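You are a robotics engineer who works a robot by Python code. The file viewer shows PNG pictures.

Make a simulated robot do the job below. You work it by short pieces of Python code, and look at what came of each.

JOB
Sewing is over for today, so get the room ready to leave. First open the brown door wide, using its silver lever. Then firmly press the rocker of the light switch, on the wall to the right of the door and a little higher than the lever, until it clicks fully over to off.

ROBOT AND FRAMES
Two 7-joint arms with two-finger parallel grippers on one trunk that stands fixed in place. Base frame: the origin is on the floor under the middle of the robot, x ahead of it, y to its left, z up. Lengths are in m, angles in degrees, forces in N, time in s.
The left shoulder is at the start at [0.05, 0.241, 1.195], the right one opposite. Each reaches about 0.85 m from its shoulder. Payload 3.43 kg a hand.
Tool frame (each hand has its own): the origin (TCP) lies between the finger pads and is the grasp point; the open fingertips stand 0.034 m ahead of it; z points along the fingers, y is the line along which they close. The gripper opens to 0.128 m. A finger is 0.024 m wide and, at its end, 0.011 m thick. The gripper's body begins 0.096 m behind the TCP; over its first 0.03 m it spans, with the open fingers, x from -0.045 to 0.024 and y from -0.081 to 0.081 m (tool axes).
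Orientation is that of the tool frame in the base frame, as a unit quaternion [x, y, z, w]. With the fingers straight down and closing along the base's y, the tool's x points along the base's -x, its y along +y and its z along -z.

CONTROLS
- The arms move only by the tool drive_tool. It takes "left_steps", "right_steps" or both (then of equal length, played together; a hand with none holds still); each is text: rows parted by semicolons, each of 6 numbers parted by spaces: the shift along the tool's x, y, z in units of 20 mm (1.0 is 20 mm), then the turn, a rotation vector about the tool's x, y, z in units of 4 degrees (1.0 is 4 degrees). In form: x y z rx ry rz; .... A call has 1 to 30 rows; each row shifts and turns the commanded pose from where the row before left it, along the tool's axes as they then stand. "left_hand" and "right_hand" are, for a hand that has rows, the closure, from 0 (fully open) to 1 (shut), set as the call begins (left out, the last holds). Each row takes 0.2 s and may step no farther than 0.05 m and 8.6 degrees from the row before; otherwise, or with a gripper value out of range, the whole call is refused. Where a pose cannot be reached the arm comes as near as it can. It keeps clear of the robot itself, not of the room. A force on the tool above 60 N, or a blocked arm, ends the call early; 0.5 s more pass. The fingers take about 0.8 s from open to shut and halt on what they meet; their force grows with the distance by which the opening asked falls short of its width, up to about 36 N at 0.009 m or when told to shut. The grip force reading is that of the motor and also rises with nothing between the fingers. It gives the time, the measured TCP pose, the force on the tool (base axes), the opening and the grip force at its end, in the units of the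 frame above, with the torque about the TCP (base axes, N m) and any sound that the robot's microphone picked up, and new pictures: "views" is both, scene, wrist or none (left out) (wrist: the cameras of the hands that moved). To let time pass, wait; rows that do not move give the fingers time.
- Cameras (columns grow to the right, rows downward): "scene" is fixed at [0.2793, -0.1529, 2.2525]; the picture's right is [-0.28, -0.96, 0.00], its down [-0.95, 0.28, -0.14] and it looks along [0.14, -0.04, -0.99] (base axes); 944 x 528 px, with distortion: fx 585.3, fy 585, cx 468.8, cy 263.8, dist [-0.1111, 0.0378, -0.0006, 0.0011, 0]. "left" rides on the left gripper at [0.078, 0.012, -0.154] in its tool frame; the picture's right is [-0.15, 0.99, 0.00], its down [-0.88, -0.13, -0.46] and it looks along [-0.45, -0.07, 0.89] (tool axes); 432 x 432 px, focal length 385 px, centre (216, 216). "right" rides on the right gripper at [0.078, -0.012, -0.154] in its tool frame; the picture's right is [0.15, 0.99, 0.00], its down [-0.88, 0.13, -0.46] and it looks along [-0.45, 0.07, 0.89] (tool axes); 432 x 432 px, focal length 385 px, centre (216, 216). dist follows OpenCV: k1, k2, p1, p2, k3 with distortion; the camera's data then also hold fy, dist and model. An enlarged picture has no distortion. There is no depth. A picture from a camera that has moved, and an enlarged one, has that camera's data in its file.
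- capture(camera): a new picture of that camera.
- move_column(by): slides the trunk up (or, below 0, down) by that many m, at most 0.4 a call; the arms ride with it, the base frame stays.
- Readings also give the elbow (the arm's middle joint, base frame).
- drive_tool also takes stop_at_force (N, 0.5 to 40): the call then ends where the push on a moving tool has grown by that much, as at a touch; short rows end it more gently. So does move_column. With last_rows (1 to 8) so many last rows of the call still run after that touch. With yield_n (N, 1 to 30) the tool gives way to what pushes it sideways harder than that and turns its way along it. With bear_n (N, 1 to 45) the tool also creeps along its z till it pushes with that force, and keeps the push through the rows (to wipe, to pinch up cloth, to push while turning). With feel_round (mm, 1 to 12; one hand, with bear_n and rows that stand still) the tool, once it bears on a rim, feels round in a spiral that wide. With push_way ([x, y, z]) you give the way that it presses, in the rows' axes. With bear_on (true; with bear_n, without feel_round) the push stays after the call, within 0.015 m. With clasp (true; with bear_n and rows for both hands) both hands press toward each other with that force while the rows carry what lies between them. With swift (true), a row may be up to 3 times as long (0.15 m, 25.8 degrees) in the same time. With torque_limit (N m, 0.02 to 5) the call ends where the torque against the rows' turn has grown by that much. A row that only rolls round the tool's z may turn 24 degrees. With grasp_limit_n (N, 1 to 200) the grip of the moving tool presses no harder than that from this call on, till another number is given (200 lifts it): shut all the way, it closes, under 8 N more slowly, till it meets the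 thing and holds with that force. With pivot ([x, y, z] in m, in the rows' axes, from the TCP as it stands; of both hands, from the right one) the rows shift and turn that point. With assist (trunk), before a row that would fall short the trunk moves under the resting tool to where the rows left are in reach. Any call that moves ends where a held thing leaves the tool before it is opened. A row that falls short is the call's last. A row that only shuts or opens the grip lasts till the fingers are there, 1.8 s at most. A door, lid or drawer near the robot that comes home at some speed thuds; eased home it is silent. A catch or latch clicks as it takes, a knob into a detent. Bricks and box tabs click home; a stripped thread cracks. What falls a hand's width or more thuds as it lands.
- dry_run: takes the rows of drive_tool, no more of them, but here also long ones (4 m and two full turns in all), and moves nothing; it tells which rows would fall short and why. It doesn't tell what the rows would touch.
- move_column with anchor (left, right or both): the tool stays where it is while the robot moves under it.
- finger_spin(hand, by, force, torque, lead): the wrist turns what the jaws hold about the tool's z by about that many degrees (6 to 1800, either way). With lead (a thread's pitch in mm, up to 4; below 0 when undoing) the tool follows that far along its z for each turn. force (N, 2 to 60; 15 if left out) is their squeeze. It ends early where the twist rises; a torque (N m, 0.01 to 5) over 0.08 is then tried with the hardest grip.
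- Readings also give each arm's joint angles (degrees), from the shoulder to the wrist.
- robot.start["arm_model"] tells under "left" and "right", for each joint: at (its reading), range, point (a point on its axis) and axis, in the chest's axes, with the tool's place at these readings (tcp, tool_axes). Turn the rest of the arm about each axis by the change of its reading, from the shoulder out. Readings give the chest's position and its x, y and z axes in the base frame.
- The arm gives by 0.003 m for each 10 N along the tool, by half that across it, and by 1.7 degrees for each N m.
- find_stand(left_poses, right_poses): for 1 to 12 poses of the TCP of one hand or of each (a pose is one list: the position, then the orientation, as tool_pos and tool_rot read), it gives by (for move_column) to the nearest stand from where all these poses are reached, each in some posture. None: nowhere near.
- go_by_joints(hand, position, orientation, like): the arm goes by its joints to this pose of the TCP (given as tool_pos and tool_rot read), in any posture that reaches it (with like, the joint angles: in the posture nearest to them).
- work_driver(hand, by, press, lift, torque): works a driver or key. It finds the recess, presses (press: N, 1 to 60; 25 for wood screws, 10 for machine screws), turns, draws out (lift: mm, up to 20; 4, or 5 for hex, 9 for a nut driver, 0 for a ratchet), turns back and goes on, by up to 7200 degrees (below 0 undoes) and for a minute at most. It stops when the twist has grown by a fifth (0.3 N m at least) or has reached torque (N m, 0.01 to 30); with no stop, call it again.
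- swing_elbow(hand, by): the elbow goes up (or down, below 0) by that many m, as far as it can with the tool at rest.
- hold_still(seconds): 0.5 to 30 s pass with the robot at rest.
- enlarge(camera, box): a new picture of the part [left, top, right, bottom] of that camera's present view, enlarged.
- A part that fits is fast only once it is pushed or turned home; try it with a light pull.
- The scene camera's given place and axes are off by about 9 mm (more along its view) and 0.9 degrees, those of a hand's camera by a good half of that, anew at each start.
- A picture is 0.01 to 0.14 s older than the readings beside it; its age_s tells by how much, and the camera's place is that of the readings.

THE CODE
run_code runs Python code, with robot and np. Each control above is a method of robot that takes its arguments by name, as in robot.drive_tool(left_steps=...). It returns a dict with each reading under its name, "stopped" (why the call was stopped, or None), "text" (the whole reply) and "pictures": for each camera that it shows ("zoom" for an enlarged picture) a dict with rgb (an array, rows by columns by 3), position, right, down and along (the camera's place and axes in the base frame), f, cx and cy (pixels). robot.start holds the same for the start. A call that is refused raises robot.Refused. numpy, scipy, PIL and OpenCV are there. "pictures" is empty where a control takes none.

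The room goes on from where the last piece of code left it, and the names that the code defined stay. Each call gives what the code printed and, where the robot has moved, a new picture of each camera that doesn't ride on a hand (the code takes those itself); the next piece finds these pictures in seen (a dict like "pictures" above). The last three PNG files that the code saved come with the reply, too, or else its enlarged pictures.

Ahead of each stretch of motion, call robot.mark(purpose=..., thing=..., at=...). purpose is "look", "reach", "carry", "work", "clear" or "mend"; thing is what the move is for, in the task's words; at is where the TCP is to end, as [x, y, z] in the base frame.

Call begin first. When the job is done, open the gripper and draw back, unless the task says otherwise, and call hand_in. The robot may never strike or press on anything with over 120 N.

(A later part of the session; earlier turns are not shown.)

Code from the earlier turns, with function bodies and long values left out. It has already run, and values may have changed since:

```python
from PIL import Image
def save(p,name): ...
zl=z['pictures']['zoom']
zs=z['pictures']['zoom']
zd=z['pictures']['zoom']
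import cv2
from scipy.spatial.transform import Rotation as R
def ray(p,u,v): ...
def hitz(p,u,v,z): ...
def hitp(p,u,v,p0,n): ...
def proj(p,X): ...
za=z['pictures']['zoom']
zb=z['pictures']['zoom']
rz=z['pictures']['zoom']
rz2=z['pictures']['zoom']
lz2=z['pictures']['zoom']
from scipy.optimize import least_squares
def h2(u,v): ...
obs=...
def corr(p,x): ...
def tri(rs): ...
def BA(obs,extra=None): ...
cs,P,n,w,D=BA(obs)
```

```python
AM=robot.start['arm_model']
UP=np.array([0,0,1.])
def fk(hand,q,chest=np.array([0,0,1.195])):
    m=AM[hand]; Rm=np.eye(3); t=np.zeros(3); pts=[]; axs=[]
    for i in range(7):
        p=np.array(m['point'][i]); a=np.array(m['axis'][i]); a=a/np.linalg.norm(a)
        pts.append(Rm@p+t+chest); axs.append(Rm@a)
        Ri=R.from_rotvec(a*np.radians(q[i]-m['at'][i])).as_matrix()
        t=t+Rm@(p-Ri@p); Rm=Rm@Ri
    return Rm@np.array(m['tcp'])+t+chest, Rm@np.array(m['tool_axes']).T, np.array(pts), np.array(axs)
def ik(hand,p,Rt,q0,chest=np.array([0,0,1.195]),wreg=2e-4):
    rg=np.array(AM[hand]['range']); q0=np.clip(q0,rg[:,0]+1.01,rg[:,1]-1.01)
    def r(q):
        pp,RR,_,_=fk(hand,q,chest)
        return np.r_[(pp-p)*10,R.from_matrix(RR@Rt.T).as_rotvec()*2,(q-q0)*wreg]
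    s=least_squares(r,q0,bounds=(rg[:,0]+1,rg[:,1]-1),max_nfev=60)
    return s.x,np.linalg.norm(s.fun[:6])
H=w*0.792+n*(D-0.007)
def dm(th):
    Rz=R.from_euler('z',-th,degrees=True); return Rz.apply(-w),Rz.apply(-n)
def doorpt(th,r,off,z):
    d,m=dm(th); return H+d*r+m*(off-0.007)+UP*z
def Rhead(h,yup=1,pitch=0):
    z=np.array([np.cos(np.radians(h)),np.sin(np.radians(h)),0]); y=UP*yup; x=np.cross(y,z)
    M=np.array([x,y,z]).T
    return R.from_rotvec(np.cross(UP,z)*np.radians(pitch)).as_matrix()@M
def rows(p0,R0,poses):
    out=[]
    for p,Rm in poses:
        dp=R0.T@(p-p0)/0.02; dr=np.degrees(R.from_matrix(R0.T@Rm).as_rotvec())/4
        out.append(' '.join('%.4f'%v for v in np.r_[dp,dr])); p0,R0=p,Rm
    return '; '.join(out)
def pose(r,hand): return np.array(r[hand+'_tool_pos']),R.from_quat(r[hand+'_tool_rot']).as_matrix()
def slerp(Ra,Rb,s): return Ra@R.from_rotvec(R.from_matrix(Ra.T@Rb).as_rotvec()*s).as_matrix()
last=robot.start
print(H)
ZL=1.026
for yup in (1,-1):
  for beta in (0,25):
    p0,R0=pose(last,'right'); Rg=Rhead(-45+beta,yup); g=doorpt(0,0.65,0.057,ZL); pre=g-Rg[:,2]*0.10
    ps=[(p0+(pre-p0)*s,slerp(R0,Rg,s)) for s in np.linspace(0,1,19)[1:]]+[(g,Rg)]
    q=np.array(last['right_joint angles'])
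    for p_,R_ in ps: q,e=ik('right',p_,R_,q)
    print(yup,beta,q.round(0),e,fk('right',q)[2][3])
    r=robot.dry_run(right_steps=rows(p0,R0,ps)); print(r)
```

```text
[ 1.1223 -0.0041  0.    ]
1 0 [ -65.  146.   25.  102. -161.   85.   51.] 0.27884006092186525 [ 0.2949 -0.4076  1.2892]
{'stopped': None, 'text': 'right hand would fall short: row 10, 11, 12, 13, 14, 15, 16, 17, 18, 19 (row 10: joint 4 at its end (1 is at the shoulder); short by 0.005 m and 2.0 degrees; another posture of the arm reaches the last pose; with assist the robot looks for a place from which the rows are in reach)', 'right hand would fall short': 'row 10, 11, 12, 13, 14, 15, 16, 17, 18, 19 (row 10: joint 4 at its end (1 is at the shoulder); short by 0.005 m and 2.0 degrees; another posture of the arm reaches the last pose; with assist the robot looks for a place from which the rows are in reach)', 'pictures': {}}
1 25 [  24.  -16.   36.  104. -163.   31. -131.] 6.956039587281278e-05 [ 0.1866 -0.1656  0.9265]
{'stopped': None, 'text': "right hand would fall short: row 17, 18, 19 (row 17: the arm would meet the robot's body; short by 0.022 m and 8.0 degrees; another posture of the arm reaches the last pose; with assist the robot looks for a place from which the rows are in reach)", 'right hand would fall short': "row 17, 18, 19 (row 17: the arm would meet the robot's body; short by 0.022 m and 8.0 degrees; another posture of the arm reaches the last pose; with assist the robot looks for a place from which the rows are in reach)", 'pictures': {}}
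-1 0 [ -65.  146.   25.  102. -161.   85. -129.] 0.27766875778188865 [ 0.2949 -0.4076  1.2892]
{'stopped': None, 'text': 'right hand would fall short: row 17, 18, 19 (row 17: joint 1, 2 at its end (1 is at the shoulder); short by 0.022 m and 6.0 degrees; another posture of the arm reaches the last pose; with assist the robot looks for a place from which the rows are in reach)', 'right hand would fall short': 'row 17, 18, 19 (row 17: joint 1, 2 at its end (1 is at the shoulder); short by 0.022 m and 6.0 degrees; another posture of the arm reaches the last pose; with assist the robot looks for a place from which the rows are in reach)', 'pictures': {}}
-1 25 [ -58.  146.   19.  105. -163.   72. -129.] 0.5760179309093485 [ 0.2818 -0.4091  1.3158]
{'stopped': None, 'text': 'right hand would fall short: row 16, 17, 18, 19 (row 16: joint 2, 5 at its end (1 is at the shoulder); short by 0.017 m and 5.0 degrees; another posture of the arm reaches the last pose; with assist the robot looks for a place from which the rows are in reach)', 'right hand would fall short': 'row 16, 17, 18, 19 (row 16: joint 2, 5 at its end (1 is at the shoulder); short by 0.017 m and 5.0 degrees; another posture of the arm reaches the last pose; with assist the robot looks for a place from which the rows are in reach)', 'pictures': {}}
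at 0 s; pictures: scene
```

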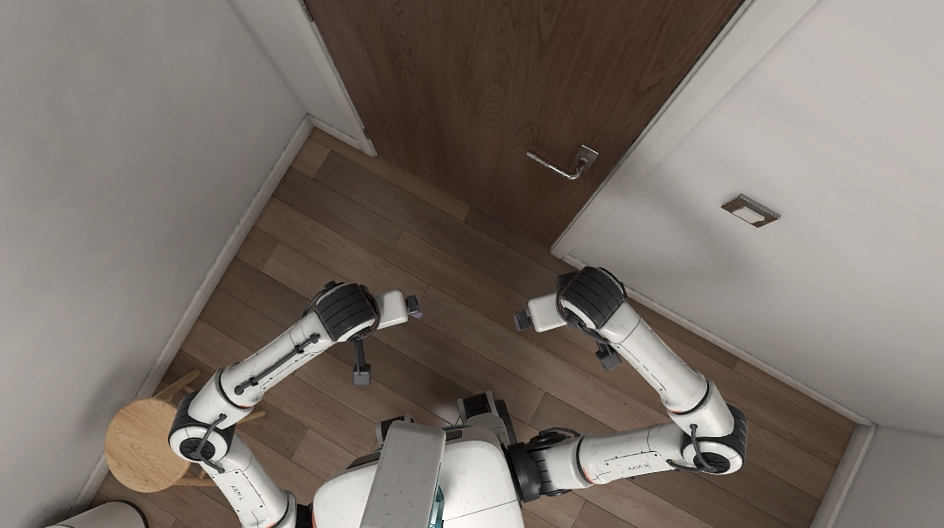

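```python
def Rdoor(th,beta,alpha,yup):
    d,m=dm(th); b,a=np.radians([beta,alpha])
    z=-d*np.sin(b)+np.cos(b)*(-m*np.cos(a)-UP*np.sin(a)); y=yup*(UP*np.cos(a)-m*np.sin(a))
    return np.array([np.cross(y,z),y,z]).T
RS=0.7205
def leverpose(th,phi,beta,alpha,yup,rg=0.07,off=0.057,back=0.0):
    d,m=dm(th); sp=doorpt(th,RS,off,ZL); Rl=R.from_rotvec(m*np.radians(phi)).as_matrix()
    Rt=Rl@Rdoor(th,beta,alpha,yup)
    return sp+Rl@(-d*rg)-Rt[:,2]*back, Rt
print(leverpose(0,40,0,0,1)[0],leverpose(0,0,0,0,1)[0])
def dry(hand,ps,r0=None):
    p0,R0=pose(r0 or last,hand)
    return robot.dry_run(**{hand+'_steps':rows(p0,R0,ps)})['text']
for yup in (-1,1):
  for alpha in (0,20,35):
    for beta in (15,30,45):
        p0,R0=pose(last,'right'); g,Rg=leverpose(0,0,beta,alpha,yup); pre=g-Rg[:,2]*0.09
        ps=[(p0+(pre-p0)*s,slerp(R0,Rg,s)) for s in np.linspace(0,1,13)[1:]]+[(g,Rg)]
        ps+=[leverpose(0,f,beta,alpha,yup) for f in (15,30,45)]+[leverpose(t,f,beta,alpha,yup) for t,f in ((4,45),(8,30),(12,15),(16,0),(20,0),(25,0))]
        print(yup,alpha,beta,dry('right',ps)[:190])
```

```text
[ 0.6147 -0.4395  0.981 ] [ 0.6263 -0.4279  1.026 ]
-1 0 15 right hand would fall short: row 12, 13, 14, 15, 16, 17, 18, 19, 20, 21, 22 (row 12: joint 2, 5 at its end (1 is at the shoulder); short by 0.025 m and 7.0 degrees; another posture of the ar
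-1 0 30 right hand would fall short: row 10, 11, 12, 13, 14, 15, 16, 17, 18, 19, 20, 21, 22 (row 10: joint 2, 5 at its end (1 is at the shoulder); short by 0.016 m and 4.0 degrees; another posture o
-1 0 45 right hand would fall short: row 10, 11, 12, 13, 14, 15, 16, 17, 18, 19, 20, 21, 22 (row 10: joint 4, 5 at its end (1 is at the shoulder); short by 0.033 m and 10.0 degrees; another posture 
-1 20 15 right hand would fall short: row 16, 17, 18, 19, 20, 21, 22 (row 16: joint 2, 7 at its end (1 is at the shoulder); short by 0.006 m and 5.0 degrees; another posture of the arm reaches the la
-1 20 30 right hand would fall short: row 12, 13, 14, 20, 21, 22 (row 12: joint 5 at its end (1 is at the shoulder); short by 0.028 m and 8.0 degrees; another posture of the arm reaches the last pose
-1 20 45 right hand would fall short: row 11, 12, 13, 14, 15, 19, 20, 21, 22 (row 11: joint 5, 7 at its end (1 is at the shoulder); short by 0.005 m and 1.0 degrees; another posture of the arm reache
-1 35 15 right hand would fall short: row 15, 16, 17, 18, 21, 22 (row 15: joint 2, 7 at its end (1 is at the shoulder); short by 0.004 m and 4.0 degrees; another posture of the arm reaches the last p
-1 35 30 right hand would fall short: row 16, 17, 21, 22 (row 16: joint 2, 7 at its end (1 is at the shoulder); short by 0.017 m and 14.0 degrees; another posture of the arm reaches the last pose; wi
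-1 35 45 right hand would fall short: row 7, 8, 9, 10, 11, 16, 17, 20, 22 (row 7: joint 7 at its end (1 is at the shoulder); short by 0.011 m and 3.0 degrees; another posture of the arm reaches the l
1 0 15 right hand would fall short: row 10, 11, 12, 13, 14, 15, 16, 17, 18, 19, 20, 21, 22 (row 10: joint 4, 5 at its end (1 is at the shoulder); short by 0.031 m and 12.0 degrees; another posture 
1 0 30 right hand would fall short: row 12, 13, 15, 16, 17, 18, 19, 20, 21, 22 (row 12: the arm would meet the robot's body; short by 0.004 m and 1.0 degrees; another posture of the arm reaches the
1 0 45 right hand would fall short: row 18, 19, 20, 21, 22 (row 18: joint 5 at its end (1 is at the shoulder); short by 0.043 m and 14.0 degrees; another posture of the arm reaches the last pose; w
1 20 15 right hand would fall short: row 17, 18, 19, 20, 21, 22 (row 17: joint 1, 2 at its end (1 is at the shoulder); short by 0.018 m and 2.0 degrees; another posture of the arm reaches the last p
1 20 30 right hand would fall short: row 20, 21, 22 (row 20: joint 1, 2 at its end (1 is at the shoulder); short by 0.004 m and 1.0 degrees; another posture of the arm reaches the last pose; with as
1 20 45 right hand would fall short: row 21, 22 (row 21: joint 1, 2 at its end (1 is at the shoulder); short by 0.013 m and 1.0 degrees; another posture of the arm reaches the last pose; with assist
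1 35 15 right hand would fall short: row 17, 21, 22 (row 17: joint 1, 2 at its end (1 is at the shoulder); short by 0.046 m and 4.0 degrees; another posture of the arm reaches the last pose; with as
1 35 30 every row is in reach
1 35 45 right hand would fall short: row 20 (row 20: joint 5 at its end (1 is at the shoulder); short by 0.022 m and 7.0 degrees; another posture of the arm reaches the last pose; with assist the ro
at 0 s; pictures: scene
```

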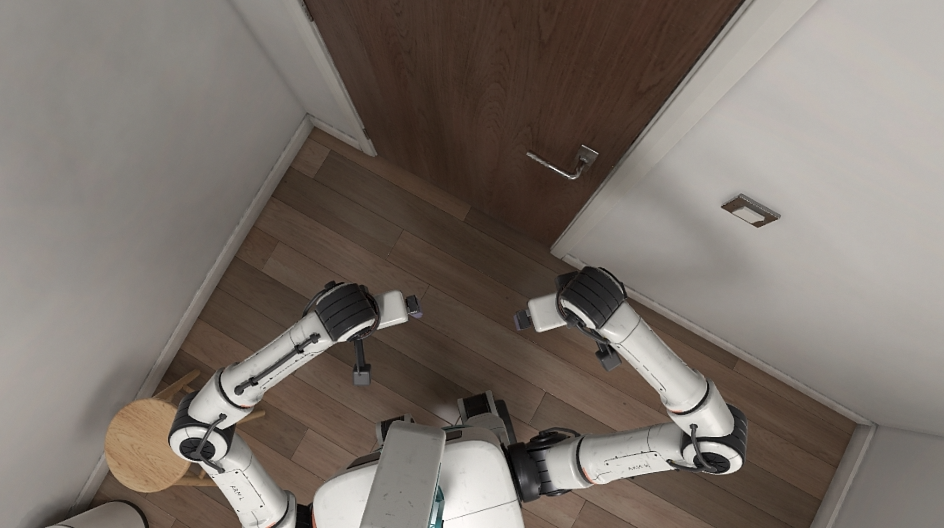

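```python
for hand in ('right','left'):
    p,Rm,pts,axs=fk(hand,np.zeros(7),np.zeros(3)); print(hand,p,Rm,pts,axs,sep='\n')
```

```text
right
[ 0.0502 -0.2411 -0.846 ]
[[-1.      0.0001  0.    ]
 [ 0.0001  1.      0.0002]
 [-0.      0.0002 -1.    ]]
[[ 0.05   -0.1768  0.    ]
 [ 0.05   -0.2412  0.    ]
 [ 0.0501 -0.2412 -0.0929]
 [ 0.0701 -0.2413 -0.31  ]
 [ 0.0501 -0.2413 -0.406 ]
 [ 0.0501 -0.2412 -0.61  ]
 [ 0.0501 -0.2412 -0.665 ]]
[[ 0.     -1.      0.    ]
 [-1.      0.     -0.0001]
 [ 0.0001  0.0001 -1.    ]
 [ 0.     -1.     -0.0001]
 [ 0.0001  0.0001 -1.    ]
 [-0.     -1.     -0.0001]
 [ 0.      0.0002 -1.    ]]
left
[ 0.05    0.241  -0.8459]
[[-1.      0.0002 -0.    ]
 [ 0.0002  1.     -0.0002]
 [ 0.     -0.0002 -1.    ]]
[[ 0.05    0.1767  0.    ]
 [ 0.05    0.2411  0.    ]
 [ 0.05    0.2411 -0.093 ]
 [ 0.07    0.2411 -0.31  ]
 [ 0.05    0.2411 -0.406 ]
 [ 0.05    0.2411 -0.6099]
 [ 0.05    0.2411 -0.6649]]
[[ 0.     -1.      0.    ]
 [ 1.      0.     -0.    ]
 [ 0.0001  0.0001  1.    ]
 [-0.     -1.      0.    ]
 [-0.      0.0001  1.    ]
 [-0.0001 -1.      0.0001]
 [ 0.      0.0002  1.    ]]
at 0 s; pictures: none, as the robot has not moved
```

```python
T0=np.diag([-1,1,-1.]); RG=np.array(AM['left']['range'])
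def Ry(a): c,s=np.cos(a),np.sin(a); return np.array([[c,0,s],[0,1,0],[-s,0,c]])
q4s=np.radians(np.linspace(7.6,170,2000)); v4=np.array([np.array([.02,0,-.31])+Ry(-a)@np.array([-.02,0,-.3]) for a in q4s]); L4=np.linalg.norm(v4,axis=1)
PSI=np.arange(-180,180,3.)
def wrap(a): return (a+180)%360-180
def allik(hand,p,Rt,cz=1.195,psi=PSI):
    s=1 if hand=='left' else -1; Sh=np.array([.05,.2411*s,cz]); W=p-Rt[:,2]*.236; L=np.linalg.norm(W-Sh)
    if L>L4[0]: return None
    q4=np.interp(-L,-L4,q4s); e=np.array([.02,0,-.31]); v=e+Ry(-q4)@np.array([-.02,0,-.3]); a=v/np.linalg.norm(v); b=e-a*(a@e); b/=np.linalg.norm(b)
    A=np.array([a,b,np.cross(a,b)]).T
    u=(W-Sh)/L; up=UP-u*u[2]; up/=np.linalg.norm(up); side=np.cross(up,u)*s
    bb=np.cos(np.radians(psi))[:,None]*up+np.sin(np.radians(psi))[:,None]*side
    B=np.stack([np.tile(u,(len(psi),1)),bb,np.cross(u,bb)],2); Ru=B@A.T; E=Sh+Ru@e
    import warnings
    with warnings.catch_warnings():
        warnings.simplefilter('ignore')
        eu=R.from_matrix(Ru).as_euler('YXZ',degrees=True); Rw=np.transpose(Ru@Ry(-q4),(0,2,1))@Rt@T0.T; ew=R.from_matrix(Rw).as_euler('ZYZ',degrees=True)
    out=np.zeros((2,2,len(psi),7))
    for i in (0,1):
        for j in (0,1):
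            a1=eu if i==0 else np.c_[eu[:,0]+180,180-eu[:,1],eu[:,2]+180]
            a2=ew if j==0 else np.c_[ew[:,0]+180,-ew[:,1],ew[:,2]+180]
            out[i,j]=wrap(np.c_[-a1[:,0],s*a1[:,1],s*a1[:,2],np.full(len(psi),np.degrees(q4)),s*a2[:,0],-a2[:,1],s*a2[:,2]])
    mg=np.minimum(out-RG[:,0],RG[:,1]-out).min(-1)
    return out,mg,E,W
for hand in ('left','right'):
    o,mg,E,W=allik(hand,*pose(last,hand)); k=np.unravel_index(np.abs(o-np.array(last[hand+'_joint angles'])).sum(-1).argmin(),mg.shape); print(hand,k,PSI[k[2]],o[k].round(1),E[k[2]])
def pmap(hand,ps,cz=1.195,title=''):
    im=np.zeros((2,2,len(ps),len(PSI),3),np.uint8)
    for k,(p,Rt) in enumerate(ps):
        r=allik(hand,p,Rt,cz)
        if r is None: im[:,:,k]=(0,0,150); continue
        o,mg,E,W=r; g=np.where(mg>0,np.clip(90+mg*6,0,255),0); im[:,:,k,:,1]=g
        bad=((E@n)>D-0.12)|((E[:,0]<0.2)&(abs(E[:,1])<0.22))
        im[:,:,k,:,0]=bad*140
    im[:,:,:,::30,2]=160
    a=np.concatenate([np.pad(im[i,j],((0,0),(0,2),(0,0)),constant_values=255) for i in (0,1) for j in (0,1)],1)
    a=cv2.resize(a,None,fx=2,fy=2,interpolation=cv2.INTER_NEAREST); a=np.ascontiguousarray(np.pad(a,((14,0),(0,0),(0,0)),constant_values=60))
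    cv2.putText(a,title,(2,11),0,.42,(255,255,255)); return a
def lin(a,b,k): return [(a[0]+(b[0]-a[0])*s,slerp(a[1],b[1],s)) for s in np.linspace(0,1,k+1)[1:]]
SW=w*(-0.254)+n*(D-0.017)+UP*1.205
ims=[]
for cz in (1.195,1.0):
  for yup,alpha,beta in ((1,0,30),(1,30,30),(-1,0,30),(-1,30,30)):
    a=pose(last,'right'); a=(a[0]+UP*(cz-1.195),a[1]); g=leverpose(0,0,beta,alpha,yup); pre=(g[0]-g[1][:,2]*.09,g[1])
    ps=[a]+lin(a,pre,12)+lin(pre,g,3)+[leverpose(0,f,beta,alpha,yup) for f in (15,30,45)]+[leverpose(t,f,beta,alpha,yup) for t,f in ((4,45),(8,30),(12,15),(16,0),(20,0))]
    out=(doorpt(20,0.87,0.05,ZL),Rhead(-50,yup,alpha)); sp=(SW-n*.12,Rhead(-50,yup)); sp2=(SW-n*.034,Rhead(-50,yup))
    ps+=lin(ps[-1],out,5)+lin(out,sp,8)+lin(sp,sp2,3)
    ims.append(pmap('right',ps,cz,f'cz {cz} yup {yup} a {alpha} b {beta}   cols: j2<90 j6-, j2<90 j6+, j2>90 j6-, j2>90 j6+'))
Image.fromarray(np.concatenate(ims)).save('mr.png')
ims=[]
for cz in (1.195,1.0):
  for yup in (1,-1):
    a=pose(last,'left'); a=(a[0]+UP*(cz-1.195),a[1]); g=(doorpt(20,.71,.05,ZL),Rhead(-30,yup)); pre=(g[0]+dm(20)[1]*.09,g[1])
    ps=[a]+lin(a,pre,12)+lin(pre,g,3)+[(doorpt(t,.71,.05,ZL),Rhead(np.interp(t,[20,45,60,90],[-30,-55,-55,-30]),yup)) for t in np.arange(22,91,2)]
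    ims.append(pmap('left',ps,cz,f'cz {cz} yup {yup}'))
Image.fromarray(np.concatenate(ims)).save('ml.png')
```

```text
left (np.int64(0), np.int64(0), np.int64(83)) 69.0 [ 131.7    4.7  -85.6   70.4  128.4 -109.1   73.9] [0.2809 0.2468 1.4027]
right (np.int64(1), np.int64(1), np.int64(83)) 69.0 [   0.1  134.4   37.1   96.3  -37.4  110.7 -147.9] [ 0.0654 -0.4542  1.4205]
at 0 s; pictures: mr.png, ml.png
```

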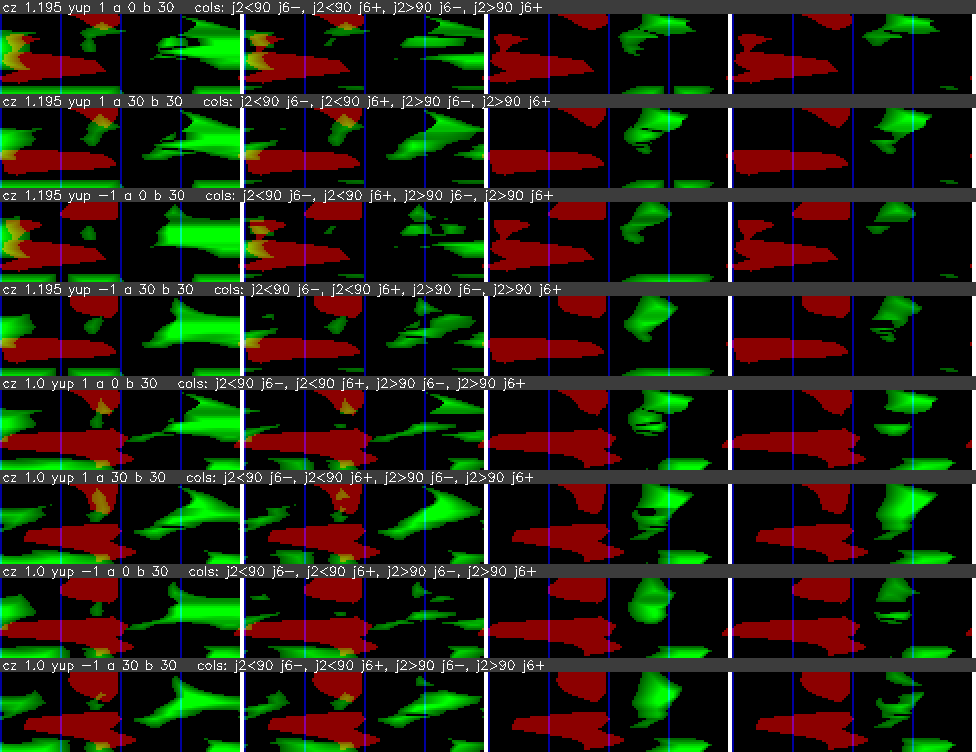

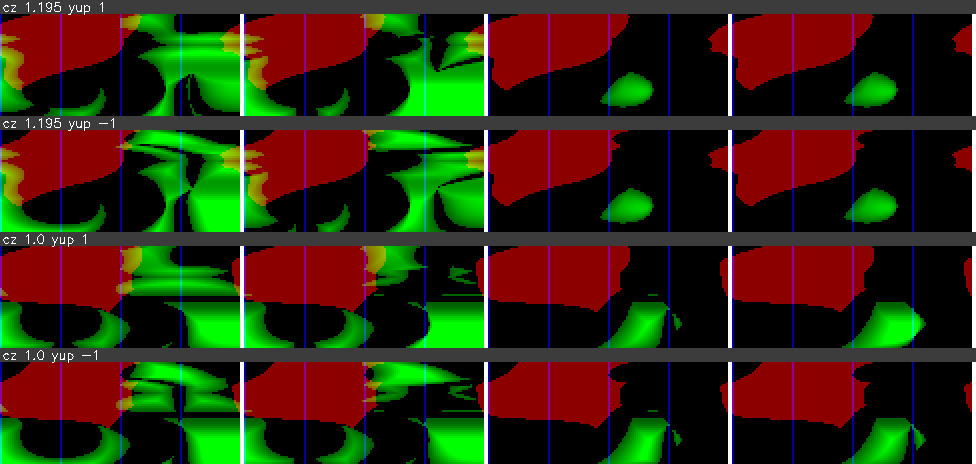

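```python
def best(hand,ps,br,cz=1.195,pr=False):
    res=[]
    for p,Rt in ps:
        r=allik(hand,p,Rt,cz)
        if r is None:
            res.append(-99)
            if pr: print('out')
            continue
        o,mg,E,W=r; m=np.where(PSI>0,mg[br],-99); oo=o[br]
        m2=np.delete(np.minimum(oo-RG[:,0],RG[:,1]-oo),3,1).min(-1); m2=np.where(PSI>0,m2,-99)
        k=m2.argmax(); res.append(m[k])
        if pr: print(p.round(3),'psi',PSI[k],'range',(PSI[m>0].min(),PSI[m>0].max()) if (m>0).any() else None,oo[k].round(0),'E',E[k].round(2),'W',W.round(2),'m %.0f'%m[k])
    return np.array(res)
for cz in (1.195,1.13):
  for alpha in (30,40,50):
    for beta in (10,20,30,40):
        g=leverpose(0,0,beta,alpha,1)
        ps=[(g[0]-g[1][:,2]*.09,g[1]),g]+[leverpose(t,f,beta,alpha,1) for t,f in ((0,25),(0,45),(3,45),(8,15),(12,0),(16,0),(20,0),(23,0))]
        print(cz,alpha,beta,best('right',ps,(1,1),cz).round(0))
np.set_printoptions(legacy='1.25')
for th in (16,18,20,22,25):
    print(th,[ (h,best('left',[(doorpt(th,.72,.05,ZL),Rhead(h,-1))],(0,0))[0].round(0)) for h in (-25,-30,-35,-40,-45)])
```

```text
1.195 30 10 [ 17.  10.   2.  -4.  -5.   1.   1.  -5. -11. -16.]
1.195 30 20 [ 14.  10.   8.   3.   2.   6.   5.  -1.  -8. -13.]
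1.195 30 30 [ 8.  2. 14.  7.  7. 12. 10.  3. -4. -9.]
1.195 30 40 [12. 10. 18. 12. 12. 10. -5.  4. -0. -6.]
1.195 40 10 [ 20.  12.   2.  -5.  -5.   3.   5.  -0.  -7. -12.]
1.195 40 20 [26. 17.  8.  1.  0.  8.  9.  4. -3. -8.]
1.195 40 30 [25. 19. 13.  6.  6. 14. 14.  8.  0. -5.]
1.195 40 40 [27. 14. 17. 11. 11. 19.  5. 10.  4. -2.]
1.195 50 10 [21. 13.  2. -7. -7.  4.  8.  3. -3. -7.]
1.195 50 20 [29. 18.  7. -1. -1. 10. 13.  7.  1. -4.]
1.195 50 30 [33. 22. 12.  4.  4. 16. 18. 13.  6. -0.]
1.195 50 40 [35. 24. 16.  8.  9. 21. 17. 13.  9.  3.]
1.13 30 10 [ 21.  15.   8.   2.   1.   5.   5.  -1.  -8. -14.]
1.13 30 20 [ 20.  21.  13.   8.   6.  12.  10.   3.  -4. -10.]
1.13 30 30 [19. 16. 19. 12. 12. 17. 16.  9.  1. -6.]
1.13 30 40 [22. 15. 24. 18. 17. 23.  7.  9.  6. -1.]
1.13 40 10 [ 22.  16.   7.   0.  -1.   7.   8.   2.  -4. -10.]
1.13 40 20 [28. 22. 12.  5.  5. 13. 13.  8.  0. -6.]
1.13 40 30 [27. 27. 18. 10. 10. 19. 19. 13.  5. -1.]
1.13 40 40 [28. 31. 22. 15. 15. 25. 15. 11. 10.  3.]
1.13 50 10 [22. 16.  5. -3. -3.  7. 10.  6. -1. -6.]
1.13 50 20 [31. 21. 11.  2.  2. 13. 16. 11.  4. -1.]
1.13 50 30 [36. 25. 16.  7.  8. 19. 22. 17.  9.  3.]
1.13 50 40 [37. 29. 20. 12. 13. 25. 19. 13. 11.  8.]
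16 [(-25, -3.0), (-30, 0.0), (-35, 3.0), (-40, 6.0), (-45, 9.0)]
18 [(-25, 1.0), (-30, 4.0), (-35, 7.0), (-40, 10.0), (-45, 13.0)]
20 [(-25, 5.0), (-30, 8.0), (-35, 11.0), (-40, 14.0), (-45, 16.0)]
22 [(-25, 9.0), (-30, 12.0), (-35, 15.0), (-40, 18.0), (-45, 20.0)]
25 [(-25, 15.0), (-30, 18.0), (-35, 21.0), (-40, 23.0), (-45, 26.0)]
at 0 s; pictures: none, as the robot has not moved
```

```python
AL,BE=45,36
def Rsw(h,pitch,roll): return Rhead(h,1,pitch)@R.from_euler('z',roll,degrees=True).as_matrix()
for roll in (0,90,180,-90):
    print('roll',roll); Rs=Rsw(-45,22,roll)
    best('right',[(SW-Rs[:,2]*.034-n*.06,Rs),(SW-Rs[:,2]*.034,Rs)],(1,1),pr=True)
print('stage1')
g=leverpose(0,0,BE,AL,1)
ps=[(g[0]-g[1][:,2]*.09,g[1]),g]+[leverpose(t,f,BE,AL,1) for t,f in ((0,25),(0,45),(3,45),(8,15),(12,0),(16,0),(19,0))]
ps.append((ps[-1][0]-ps[-1][1][:,2]*.06,ps[-1][1]))
best('right',ps,(1,1),pr=True)
for yup in (1,-1):
    print('left',yup)
    a=pose(last,'left'); wt=(np.array([.45,.10,1.04]),Rhead(-50,yup))
    ps=lin(a,wt,6)+lin(wt,(doorpt(19,.72,.05,ZL),Rhead(-40,yup)),4)+[(doorpt(t,.72,.05,ZL),Rhead(h,yup)) for t,h in ((30,-48),(40,-54),(50,-56),(60,-54),(70,-49),(80,-42),(88,-36))]
    best('left',ps,(0,0),pr=True)
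    print(dry('left',ps))
```

```text
roll 0
[ 0.31  -0.671  1.218] psi 132.0 range (60.0, 153.0) [ 135.  122.  -89.  126. -132.   82.  -57.] E [-0.05 -0.51  1.09] W [ 0.16 -0.52  1.31] m 18
[ 0.352 -0.713  1.218] psi 120.0 range (42.0, 147.0) [ 121.  115.  -86.  114. -132.   70.  -53.] E [-0.05 -0.53  1.14] W [ 0.2  -0.56  1.31] m 30
roll 90
[ 0.31  -0.671  1.218] psi 132.0 range (60.0, 153.0) [ 135.  122.  -89.  126. -132.   82.   33.] E [-0.05 -0.51  1.09] W [ 0.16 -0.52  1.31] m 18
[ 0.352 -0.713  1.218] psi 120.0 range (42.0, 147.0) [ 121.  115.  -86.  114. -132.   70.   37.] E [-0.05 -0.53  1.14] W [ 0.2  -0.56  1.31] m 30
roll 180
[ 0.31  -0.671  1.218] psi 132.0 range (63.0, 153.0) [ 135.  122.  -89.  126. -132.   82.  123.] E [-0.05 -0.51  1.09] W [ 0.16 -0.52  1.31] m 18
[ 0.352 -0.713  1.218] psi 120.0 range (42.0, 147.0) [ 121.  115.  -86.  114. -132.   70.  127.] E [-0.05 -0.53  1.14] W [ 0.2  -0.56  1.31] m 30
roll -90
[ 0.31  -0.671  1.218] psi 129.0 range (60.0, 153.0) [ 130.  122.  -87.  126. -131.   80. -145.] E [-0.06 -0.51  1.1 ] W [ 0.16 -0.52  1.31] m 18
[ 0.352 -0.713  1.218] psi 114.0 range (42.0, 147.0) [ 110.  116.  -80.  114. -130.   66. -139.] E [-0.06 -0.53  1.16] W [ 0.2  -0.56  1.31] m 30
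stage1
[ 0.552 -0.429  1.077] psi 84.0 range (24.0, 90.0) [ -20.   97.   19.  115. -119.   39.  -16.] E [ 0.08 -0.55  1.23] W [ 0.36 -0.43  1.21] m 29
[ 0.626 -0.428  1.026] psi 54.0 range (21.0, 75.0) [ -43.  122.   19.   99. -137.   17.   19.] E [ 0.18 -0.5   1.31] W [ 0.43 -0.43  1.16] m 23
[ 0.622 -0.433  0.996] psi 51.0 range (30.0, 69.0) [ -50.  131.   27.   92. -107.   37.  -16.] E [ 0.22 -0.47  1.32] W [ 0.48 -0.39  1.18] m 16
[ 0.612 -0.442  0.977] psi 48.0 range (36.0, 60.0) [ -58.  139.   32.   85. -100.   53.  -29.] E [ 0.26 -0.44  1.31] W [ 0.51 -0.35  1.17] m 8
[ 0.59  -0.415  0.977] psi 51.0 range (39.0, 63.0) [ -57.  139.   35.   91. -104.   59.  -20.] E [ 0.26 -0.44  1.31] W [ 0.5  -0.32  1.17] m 8
[ 0.57  -0.356  1.008] psi 57.0 range (33.0, 72.0) [ -47.  128.   31.  114. -129.   50.   20.] E [ 0.21 -0.48  1.32] W [ 0.41 -0.31  1.17] m 19
[ 0.549 -0.316  1.026] psi 60.0 range (36.0, 72.0) [ -48.  125.   33.  126. -148.   57.   46.] E [ 0.2  -0.49  1.31] W [ 0.36 -0.28  1.16] m 16
[ 0.529 -0.275  1.026] psi 57.0 range (42.0, 69.0) [ -52.  134.   38.  130. -144.   68.   56.] E [ 0.24 -0.45  1.32] W [ 0.34 -0.22  1.16] m 13
[ 0.515 -0.243  1.026] psi 60.0 range (48.0, 66.0) [ -58.  139.   47.  131. -140.   79.   60.] E [ 0.26 -0.43  1.31] W [ 0.33 -0.18  1.16] m 8
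[ 0.469 -0.228  1.06 ] psi 63.0 range (51.0, 72.0) [ -55.  138.   54.  140. -133.   88.   60.] E [ 0.25 -0.44  1.32] W [ 0.28 -0.17  1.2 ] m 4
left 1
[0.386 0.002 1.237] psi 48.0 range (9.0, 84.0) [ 144.   10. -100.   92.  125.  -90.   59.] E [0.23 0.28 1.44] W [ 0.31 -0.01  1.46] m 25
[0.399 0.022 1.198] psi 54.0 range (15.0, 87.0) [138.  18. -95. 115. 100. -85.  60.] E [0.25 0.32 1.42] W [0.26 0.02 1.39] m 29
[0.411 0.041 1.158] psi 54.0 range (15.0, 96.0) [ 136.   24. -102.  136.   72.  -78.   61.] E [0.26 0.35 1.4 ] W [0.22 0.07 1.3 ] m 8
[0.424 0.061 1.119] psi 69.0 range None [ 116.   37. -110.  150.   27.  -81.   48.] E [0.29 0.41 1.3 ] W [0.22 0.14 1.2 ] m -6
[0.437 0.08  1.079] psi 117.0 range None [ 28.  54. -48. 147.   1. -49. -18.] E [0.15 0.48 1.03] W [0.24 0.21 1.12] m -3
[0.45 0.1  1.04] psi 105.0 range (60.0, 177.0) [ 16.  63. -42. 130. -40.  -3.   6.] E [0.11 0.51 1.05] W [0.3  0.28 1.04] m 14
[0.451 0.005 1.036] psi 108.0 range (51.0, 177.0) [ 43.  50. -75. 130. -34. -28.  -3.] E [0.2  0.47 1.04] W [0.29 0.18 1.04] m 14
[ 0.453 -0.09   1.033] psi 108.0 range (36.0, 177.0) [ 56.  30. -91. 122. -33. -47.  -1.] E [0.28 0.38 1.04] W [0.29 0.08 1.03] m 22
[ 0.454 -0.185  1.03 ] psi 117.0 range (30.0, 177.0) [ 54.  10. -89. 108. -32. -54.  -7.] E [0.3  0.27 1.01] W [ 0.28 -0.03  1.03] m 33
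[ 0.456 -0.28   1.026] psi 120.0 range (60.0, 177.0) [ 54.  -9. -91.  89. -33. -57.  -5.] E [0.29 0.17 1.02] W [ 0.28 -0.13  1.03] m 14
[ 0.415 -0.148  1.026] psi 117.0 range (24.0, 177.0) [ 51.  20. -90. 119. -34. -50.  -8.] E [0.28 0.33 1.01] W [0.26 0.03 1.03] m 25
[ 0.401 -0.023  1.026] psi 114.0 range (51.0, 177.0) [ 35.  48. -72. 133. -32. -24. -11.] E [0.18 0.46 1.02] W [0.26 0.17 1.03] m 11
[0.409 0.103 1.026] psi 84.0 range (63.0, 177.0) [  45.   75.  -81.  131. -108.  -18.   77.] E [0.12 0.54 1.13] W [0.28 0.3  1.03] m 13
[0.438 0.225 1.026] psi 177.0 range (69.0, 177.0) [   1.    4.   33.  118.   91.  -87. -149.] E [0.07 0.27 0.89] W [0.3  0.42 1.03] m 23
[0.489 0.34  1.026] psi 177.0 range (66.0, 177.0) [  12.   15.   41.   98.   93.  -91. -153.] E [0.13 0.33 0.91] W [0.33 0.52 1.03] m 19
[0.558 0.445 1.026] psi 60.0 range (51.0, 177.0) [  91.   77. -126.   71. -144.  -59.  141.] E [0.14 0.54 1.18] W [0.38 0.6  1.03] m 20
[0.626 0.519 1.026] psi 51.0 range (33.0, 117.0) [  80.   61. -123.   36. -136.  -70.  151.] E [0.21 0.5  1.15] W [0.43 0.66 1.03] m 21
left hand would fall short: row 4, 5, 6, 7, 8 (row 4: joint 4 at its end (1 is at the shoulder); short by 0.024 m and 13.0 degrees; another posture of the arm reaches the last pose; with assist the robot looks for a place from which the rows are in reach)
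left -1
[0.386 0.002 1.237] psi 63.0 range (27.0, 111.0) [137.  21. -98.  93. 133. -83.  77.] E [0.25 0.33 1.41] W [0.36 0.06 1.46] m 31
[0.399 0.022 1.198] psi 78.0 range (33.0, 132.0) [125.  37. -91. 111. 118. -69.  88.] E [0.26 0.41 1.34] W [0.35 0.13 1.4 ] m 33
[0.411 0.041 1.158] psi 90.0 range (42.0, 156.0) [108.  52. -83. 126.  99. -56.  96.] E [0.25 0.47 1.26] W [0.33 0.19 1.32] m 18
[0.424 0.061 1.119] psi 99.0 range (57.0, 177.0) [ 80.  63. -69. 135.  78. -43. 101.] E [0.21 0.51 1.17] W [0.32 0.24 1.23] m 9
[0.437 0.08  1.079] psi 117.0 range (66.0, 177.0) [ 24.  57. -29. 137.  63. -35.  90.] E [0.14 0.5  1.04] W [0.31 0.27 1.14] m 7
[0.45 0.1  1.04] psi 111.0 range (60.0, 177.0) [  9.  59. -33. 130.  51.  -4.  92.] E [0.09 0.5  1.03] W [0.3  0.28 1.04] m 14
[0.451 0.005 1.036] psi 138.0 range (51.0, 177.0) [ 12.  35. -40. 130.  16. -23. 110.] E [0.12 0.41 0.94] W [0.29 0.18 1.04] m 14
[ 0.453 -0.09   1.033] psi 147.0 range (36.0, 177.0) [ 21.  20. -55. 122. -12. -33. 129.] E [0.17 0.33 0.92] W [0.29 0.08 1.03] m 22
[ 0.454 -0.185  1.03 ] psi 147.0 range (30.0, 177.0) [ 30.   5. -68. 108. -30. -41. 145.] E [0.21 0.25 0.93] W [ 0.28 -0.03  1.03] m 27
[ 0.456 -0.28   1.026] psi 141.0 range (60.0, 177.0) [ 39. -11. -78.  89. -39. -48. 160.] E [0.24 0.16 0.96] W [ 0.28 -0.13  1.03] m 12
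[ 0.415 -0.148  1.026] psi 150.0 range (24.0, 177.0) [ 22.  13. -64. 119. -21. -36. 134.] E [0.17 0.29 0.92] W [0.26 0.03 1.03] m 25
[ 0.401 -0.023  1.026] psi 138.0 range (51.0, 177.0) [ 10.  36. -45. 133.  16. -20. 107.] E [0.11 0.41 0.94] W [0.26 0.17 1.03] m 11
[0.409 0.103 1.026] psi 123.0 range (63.0, 177.0) [-10.  48. -13. 131. 105. -21.  31.] E [0.03 0.47 0.99] W [0.28 0.3  1.03] m 13
[0.438 0.225 1.026] psi 141.0 range (69.0, 177.0) [-12.  31.  18. 118. 111. -56.  25.] E [0.01 0.41 0.94] W [0.3  0.42 1.03] m 26
[0.489 0.34  1.026] psi 144.0 range (66.0, 177.0) [ -2.  35.  25.  98. 116. -66.  20.] E [0.06 0.43 0.95] W [0.33 0.52 1.03] m 46
[0.558 0.445 1.026] psi 147.0 range (51.0, 177.0) [ 15.  42.  20.  71. 118. -71.  13.] E [0.13 0.45 0.98] W [0.38 0.6  1.03] m 44
[0.626 0.519 1.026] psi 147.0 range (33.0, 177.0) [ 41.  47.   3.  36. 122. -73.  -1.] E [0.2  0.47 1.05] W [0.43 0.66 1.03] m 34
every row is in reach
at 0 s; pictures: scene
```

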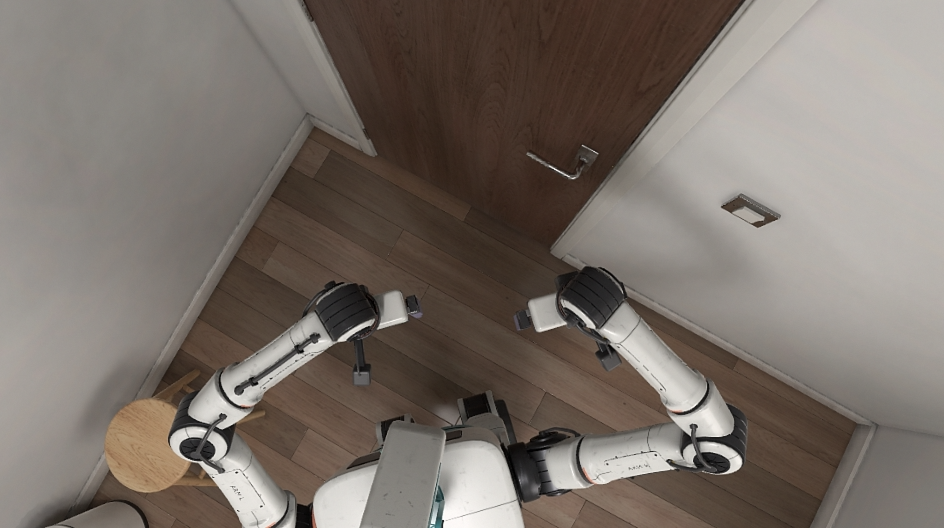

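```python
def spheres(hand,p,Rt,op=0.045):
    s=1 if hand=='left' else -1
    L=[((0,sg*(op/2+.007),z),.013) for sg in (1,-1) for z in (.022,0,-.03,-.06)]+[((-.01,y,-.125),.038) for y in (-.045,0,.045)]+[((0,0,-.18),.05),((0,0,-.236),.065),((.085,.012*s,-.165),.035)]
    return np.array([p+Rt@np.array(c) for c,_ in L]),np.array([r for _,r in L])
def sdoor(X,th):
    d,m=dm(th); r=(X-H)@d; o=(X-H)@m+.007
    q=np.c_[np.maximum(-r,r-.79),np.maximum(o,-.042-o)]
    return np.linalg.norm(np.maximum(q,0),axis=1)+np.minimum(q.max(1),0)
def clear(hand,p,Rt,th,br,op=.045):
    X,rr=spheres(hand,p,Rt,op); a=(sdoor(X,th)-rr); b=(D-.018-X@n-rr)
    r=allik(hand,p,Rt)
    if r is None: return 'out'
    o,mg,E,W=r; ok=(mg[br]>0)&(PSI>0)
    if not ok.any(): return 'door %.3f wall %.3f NO POSTURE q4 %.0f'%(a.min(),b.min(),o[0,0,0,3])
    F=np.concatenate([E[ok]*(1-s)+W*s for s in np.linspace(0,1,7)])
    return 'door %.3f(%d) wall %.3f forearm door %.3f wall %.3f psi %d..%d mg %.0f q4 %.0f W %s'%(a.min(),a.argmin(),b.min(),(sdoor(F,th)-.055).min(),(D-F@n-.065).min(),PSI[ok].min(),PSI[ok].max(),mg[br][ok].max(),o[0,0,0,3],W.round(2))
from scipy.interpolate import CubicSpline
from scipy.spatial.transform import RotationSpline
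def through(keys,k,ts=None,ease=True,wrist=True):
    off=.236 if wrist else 0
    Wp=np.array([p-Rm[:,2]*off for p,Rm in keys]); Rs=R.from_matrix([Rm for _,Rm in keys])
    if ts is None:
        ds=[np.hypot(np.linalg.norm(keys[i+1][0]-keys[i][0]),(Rs[i].inv()*Rs[i+1]).magnitude()*.3) for i in range(len(keys)-1)]
        ts=np.r_[0,np.cumsum(ds)]/sum(ds)
    u=prof(k) if ease else np.linspace(0,1,k+1)[1:]
    cp=CubicSpline(ts,Wp,bc_type='natural'); 
    Q=Rs.as_quat()
    for i in range(1,len(Q)):
        if Q[i]@Q[i-1]<0: Q[i]*=-1
    cq=CubicSpline(ts,Q,bc_type='natural')
    out=[]
    for s in u:
        Rm=R.from_quat(cq(s)).as_matrix(); out.append((cp(s)+Rm[:,2]*off,Rm))
    return out
def prof(k,a=3,b=3):
    v=np.minimum(1,np.minimum((np.arange(k)+1)/a,(k-np.arange(k))/b)); return np.cumsum(v)/v.sum()
def fromW(W,Rm): return (np.array(W)+Rm[:,2]*.236,Rm)
TH=19
e=leverpose(TH,0,BE,AL,1,back=.004)
print(e[1])
Rs=Rsw(-45,22,60)
keys=[e,(e[0]-e[1][:,2]*.045,e[1]),fromW((.25,-.22,1.35),Rsw(-25,62,45)),fromW((.20,-.38,1.39),Rsw(-38,58,52)),(SW-Rs[:,2]*.034-n*.06,Rs)]
ret=through(keys,20)
for p_,R_ in ret: print(p_.round(3),clear('right',p_,R_,TH,(1,1)))
g=leverpose(0,0,BE,AL,1,back=.004); pre=(g[0]-g[1][:,2]*.08,g[1])
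a=pose(last,'right'); rch=through([a,pre],20)
print()
for p_,R_ in rch[1::2]: print(p_.round(3),clear('right',p_,R_,0,(1,1)))
st=[g]+[leverpose(t,f,BE,AL,1,back=.004) for t,f in ((0,22),(0,45),(3,45),(8,15),(12,0),(16,0),(19,0))]
for (p_,R_),t in zip(st,(0,0,0,3,8,12,16,19)): print(p_.round(3),clear('right',p_,R_,t,(1,1)))
PR=rch[1::2]+st+ret[1::2]
wt=(np.array([.46,.08,1.035]),Rhead(-50,-1)); lr=through([pose(last,'left'),wt],20)
for p_,R_ in lr[1::2]: print(p_.round(3),clear('left',p_,R_,TH,(0,0)))
PL=lr[1::2]+[wt]*(len(PR)-10)
print(robot.dry_run(right_steps=rows(*a,PR),left_steps=rows(*pose(last,'left'),PL))['text'])
```

```text
[[ 0.5461  0.309   0.7787]
 [ 0.7273 -0.636  -0.2577]
 [ 0.4156  0.7071 -0.5721]]
[ 0.5   -0.238  1.037] door 0.022(0) wall 0.214 forearm door 0.077 wall 0.232 psi 48..69 mg 8 q4 134 W [ 0.32 -0.18  1.17]
[ 0.477 -0.231  1.054] door 0.038(0) wall 0.235 forearm door 0.090 wall 0.236 psi 51..69 mg 6 q4 138 W [ 0.29 -0.17  1.19]
[ 0.447 -0.226  1.075] door 0.056(0) wall 0.259 forearm door 0.100 wall 0.233 psi 48..75 mg 2 q4 142 W [ 0.27 -0.16  1.22]
[ 0.421 -0.227  1.091] door 0.065(0) wall 0.277 forearm door 0.110 wall 0.234 psi 45..78 mg 0 q4 144 W [ 0.26 -0.17  1.25]
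[ 0.398 -0.233  1.106] door 0.069(0) wall 0.289 forearm door 0.120 wall 0.236 psi 39..81 mg 1 q4 143 W [ 0.25 -0.18  1.28]
[ 0.376 -0.244  1.121] door 0.069(0) wall 0.297 forearm door 0.127 wall 0.240 psi 39..84 mg 3 q4 141 W [ 0.25 -0.19  1.32]
[ 0.356 -0.26   1.137] door 0.063(0) wall 0.301 forearm door 0.132 wall 0.241 psi 36..90 mg 5 q4 139 W [ 0.25 -0.21  1.34]
[ 0.339 -0.285  1.152] door 0.059(0) wall 0.297 forearm door 0.137 wall 0.246 psi 39..96 mg 7 q4 137 W [ 0.25 -0.24  1.36]
[ 0.325 -0.317  1.165] door 0.064(0) wall 0.285 forearm door 0.141 wall 0.262 psi 42..99 mg 8 q4 136 W [ 0.24 -0.27  1.38]
[ 0.314 -0.356  1.175] door 0.070(13) wall 0.267 forearm door 0.139 wall 0.285 psi 45..102 mg 9 q4 135 W [ 0.23 -0.3   1.39]
[ 0.305 -0.397  1.182] door 0.061(13) wall 0.244 forearm door 0.145 wall 0.304 psi 51..108 mg 10 q4 134 W [ 0.22 -0.34  1.39]
[ 0.3   -0.44   1.188] door 0.070(13) wall 0.218 forearm door 0.156 wall 0.331 psi 57..111 mg 11 q4 133 W [ 0.2  -0.37  1.39]
[ 0.298 -0.481  1.192] door 0.088(13) wall 0.191 forearm door 0.170 wall 0.319 psi 60..117 mg 12 q4 132 W [ 0.19 -0.4   1.39]
[ 0.298 -0.519  1.195] door 0.109(13) wall 0.164 forearm door 0.184 wall 0.308 psi 63..123 mg 13 q4 131 W [ 0.18 -0.42  1.38]
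[ 0.3   -0.554  1.198] door 0.127(13) wall 0.138 forearm door 0.199 wall 0.297 psi 66..132 mg 14 q4 130 W [ 0.18 -0.44  1.37]
[ 0.304 -0.587  1.202] door 0.145(13) wall 0.113 forearm door 0.212 wall 0.288 psi 66..141 mg 15 q4 129 W [ 0.17 -0.46  1.35]
[ 0.307 -0.617  1.206] door 0.162(13) wall 0.090 forearm door 0.225 wall 0.279 psi 66..147 mg 16 q4 128 W [ 0.17 -0.48  1.34]
[ 0.309 -0.645  1.212] door 0.179(13) wall 0.069 forearm door 0.237 wall 0.270 psi 63..150 mg 17 q4 127 W [ 0.16 -0.5   1.32]
[ 0.31  -0.662  1.216] door 0.190(13) wall 0.057 forearm door 0.245 wall 0.265 psi 63..153 mg 18 q4 126 W [ 0.16 -0.51  1.31]
[ 0.31  -0.671  1.218] door 0.196(13) wall 0.052 forearm door 0.249 wall 0.262 psi 60..153 mg 18 q4 126 W [ 0.16 -0.52  1.31]

[ 0.315 -0.314  1.287] door 0.284(8) wall 0.264 forearm door 0.300 wall 0.290 psi 51..87 mg 11 q4 99 W [ 0.31 -0.32  1.52]
[ 0.339 -0.306  1.253] door 0.277(12) wall 0.257 forearm door 0.287 wall 0.273 psi 48..102 mg 19 q4 105 W [ 0.31 -0.34  1.49]
[ 0.368 -0.3    1.223] door 0.264(12) wall 0.245 forearm door 0.274 wall 0.253 psi 45..111 mg 26 q4 109 W [ 0.32 -0.35  1.45]
[ 0.402 -0.3    1.197] door 0.250(12) wall 0.231 forearm door 0.260 wall 0.249 psi 42..108 mg 32 q4 112 W [ 0.33 -0.36  1.41]
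[ 0.438 -0.308  1.174] door 0.234(10) wall 0.216 forearm door 0.247 wall 0.236 psi 42..105 mg 29 q4 115 W [ 0.33 -0.37  1.38]
[ 0.474 -0.325  1.154] door 0.201(10) wall 0.183 forearm door 0.234 wall 0.222 psi 39..99 mg 28 q4 116 W [ 0.34 -0.39  1.34]
[ 0.505 -0.349  1.133] door 0.163(0) wall 0.145 forearm door 0.221 wall 0.209 psi 33..96 mg 27 q4 117 W [ 0.35 -0.4   1.3 ]
[ 0.531 -0.379  1.111] door 0.118(0) wall 0.100 forearm door 0.209 wall 0.195 psi 30..93 mg 28 q4 116 W [ 0.35 -0.41  1.26]
[ 0.55  -0.412  1.087] door 0.077(0) wall 0.059 forearm door 0.196 wall 0.182 psi 27..90 mg 29 q4 115 W [ 0.36 -0.42  1.23]
[ 0.557 -0.429  1.074] door 0.059(0) wall 0.041 forearm door 0.190 wall 0.175 psi 24..87 mg 30 q4 114 W [ 0.36 -0.43  1.21]
[ 0.623 -0.428  1.028] door 0.013(0) wall -0.005 forearm door 0.139 wall 0.129 psi 21..75 mg 24 q4 99 W [ 0.43 -0.43  1.16]
[ 0.62  -0.431  1.003] door 0.013(0) wall -0.005 forearm door 0.139 wall 0.129 psi 27..72 mg 17 q4 94 W [ 0.47 -0.39  1.18]
[ 0.61  -0.441  0.98 ] door 0.013(0) wall -0.005 forearm door 0.139 wall 0.129 psi 36..60 mg 8 q4 85 W [ 0.51 -0.35  1.17]
[ 0.588 -0.413  0.98 ] door 0.013(0) wall 0.029 forearm door 0.139 wall 0.164 psi 39..63 mg 8 q4 92 W [ 0.5  -0.31  1.17]
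[ 0.568 -0.355  1.011] door 0.013(0) wall 0.084 forearm door 0.134 wall 0.232 psi 33..75 mg 19 q4 115 W [ 0.41 -0.31  1.18]
[ 0.546 -0.315  1.028] door 0.013(0) wall 0.127 forearm door 0.127 wall 0.239 psi 36..75 mg 17 q4 127 W [ 0.36 -0.28  1.16]
[ 0.526 -0.274  1.028] door 0.013(0) wall 0.170 forearm door 0.099 wall 0.233 psi 42..69 mg 13 q4 131 W [ 0.34 -0.22  1.16]
[ 0.512 -0.242  1.028] door 0.013(0) wall 0.202 forearm door 0.071 wall 0.235 psi 48..66 mg 8 q4 132 W [ 0.33 -0.18  1.16]
[ 0.376 -0.02   1.251] door 0.246(8) wall 0.437 forearm door 0.283 wall 0.475 psi 24..93 mg 23 q4 79 W [ 0.37 -0.    1.49]
[ 0.384 -0.025  1.204] door 0.259(8) wall 0.446 forearm door 0.314 wall 0.502 psi 24..114 mg 35 q4 94 W [0.36 0.03 1.43]
[ 0.395 -0.029  1.165] door 0.255(4) wall 0.442 forearm door 0.345 wall 0.529 psi 27..129 mg 38 q4 106 W [0.35 0.06 1.38]
[ 0.407 -0.031  1.133] door 0.247(4) wall 0.430 forearm door 0.376 wall 0.556 psi 27..144 mg 28 q4 116 W [0.35 0.09 1.33]
[ 0.42  -0.027  1.109] door 0.244(4) wall 0.423 forearm door 0.407 wall 0.583 psi 24..162 mg 20 q4 124 W [0.34 0.12 1.27]
[ 0.433 -0.016  1.09 ] door 0.249(4) wall 0.422 forearm door 0.438 wall 0.610 psi 33..177 mg 15 q4 129 W [0.33 0.15 1.22]
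[0.444 0.002 1.074] door 0.264(4) wall 0.429 forearm door 0.469 wall 0.637 psi 45..177 mg 12 q4 132 W [0.33 0.18 1.17]
[0.453 0.028 1.059] door 0.287(4) wall 0.444 forearm door 0.499 wall 0.664 psi 54..177 mg 11 q4 133 W [0.32 0.21 1.11]
[0.458 0.061 1.044] door 0.319(4) wall 0.467 forearm door 0.530 wall 0.691 psi 57..177 mg 14 q4 130 W [0.31 0.25 1.06]
[0.46  0.08  1.035] door 0.338(0) wall 0.481 forearm door 0.546 wall 0.704 psi 57..177 mg 16 q4 128 W [0.31 0.26 1.03]
every row is in reach
at 0 s; pictures: scene
```

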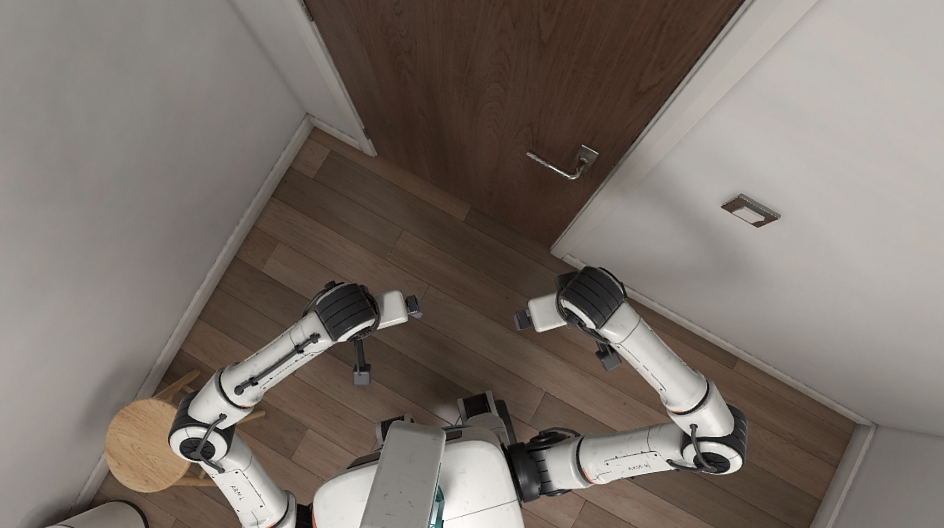

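```python
cmd={h:pose(last,h) for h in ('left','right')}
def go(right=None,left=None,**kw):
    global last
    a={}
    if right: a['right_steps']=rows(*cmd['right'],right)
    if left: a['left_steps']=rows(*cmd['left'],left)
    last=robot.drive_tool(**a,**kw)
    if right: cmd['right']=right[-1]
    if left: cmd['left']=left[-1]
    print(last['text'])
    for h in ('left','right'):
        p,Rm=pose(last,h); print(h,'err',(p-cmd[h][0]).round(4),np.degrees(R.from_matrix(Rm@cmd[h][1].T).as_rotvec()).round(2))
    return last
def up2(p,name): Image.fromarray(p['rgb']).resize((864,864),Image.BICUBIC).save(name)
print(robot.dry_run(right_steps=rows(*cmd['right'],rch),left_steps=rows(*cmd['left'],lr))['text'])
robot.mark(purpose='reach',thing='silver lever of the brown door',at=[float(v) for v in g[0]])
r=go(right=rch,left=lr,right_hand=0.65,left_hand=0.6,views='wrist')
r1=r['pictures']['right']; l1=r['pictures']['left']; up2(r1,'r.png'); up2(l1,'l.png')
```

```text
every row is in reach
t: 4.5
left_tool_pos: [0.4596, 0.0805, 1.0347]
left_tool_rot: [-0.242, 0.665, -0.664, 0.243]
left_force: [0.2, 0.2, 0.3]
left_wrist_torque: [0.01, 0.02, 0.0]
left_gripper_width: 0.0518
left_gripper_force: 0.1
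left_joint angles: [19.3, 58.0, -44.9, 127.9, -7.2, -5.6, 150.3]
left_elbow: [0.1224, 0.4944, 1.0313]
right_tool_pos: [0.557, -0.4287, 1.0723]
right_tool_rot: [0.768, 0.446, 0.4, 0.227]
right_force: [0.1, -0.4, 0.2]
right_wrist_torque: [0.0, -0.02, 0.01]
right_gripper_width: 0.045
right_gripper_force: 0.1
right_joint angles: [-13.4, 111.9, 1.6, 113.6, -122.4, 25.8, -0.9]
right_elbow: [0.0946, -0.5287, 1.3073]
left joints allow a turn about the tool's z of: [360.0, -130.0]
right joints allow a turn about the tool's z of: [190.0, -220.0]
trunk travel left (down, up): [-0.366, 0.035]
chest position: [-0.0011, 0.0, 1.1943]
chest axes: [[1.0, 0.0001, -0.0001], [-0.0001, 1.0, -0.0002], [0.0001, 0.0002, 1.0]]
left err [-0.0004  0.0005 -0.0003] [ 0.1  -0.05  0.1 ]
right err [-0.0004  0.     -0.0018] [-0.14  0.35 -0.02]
at 4 s; pictures: scene, r.png, l.png
```

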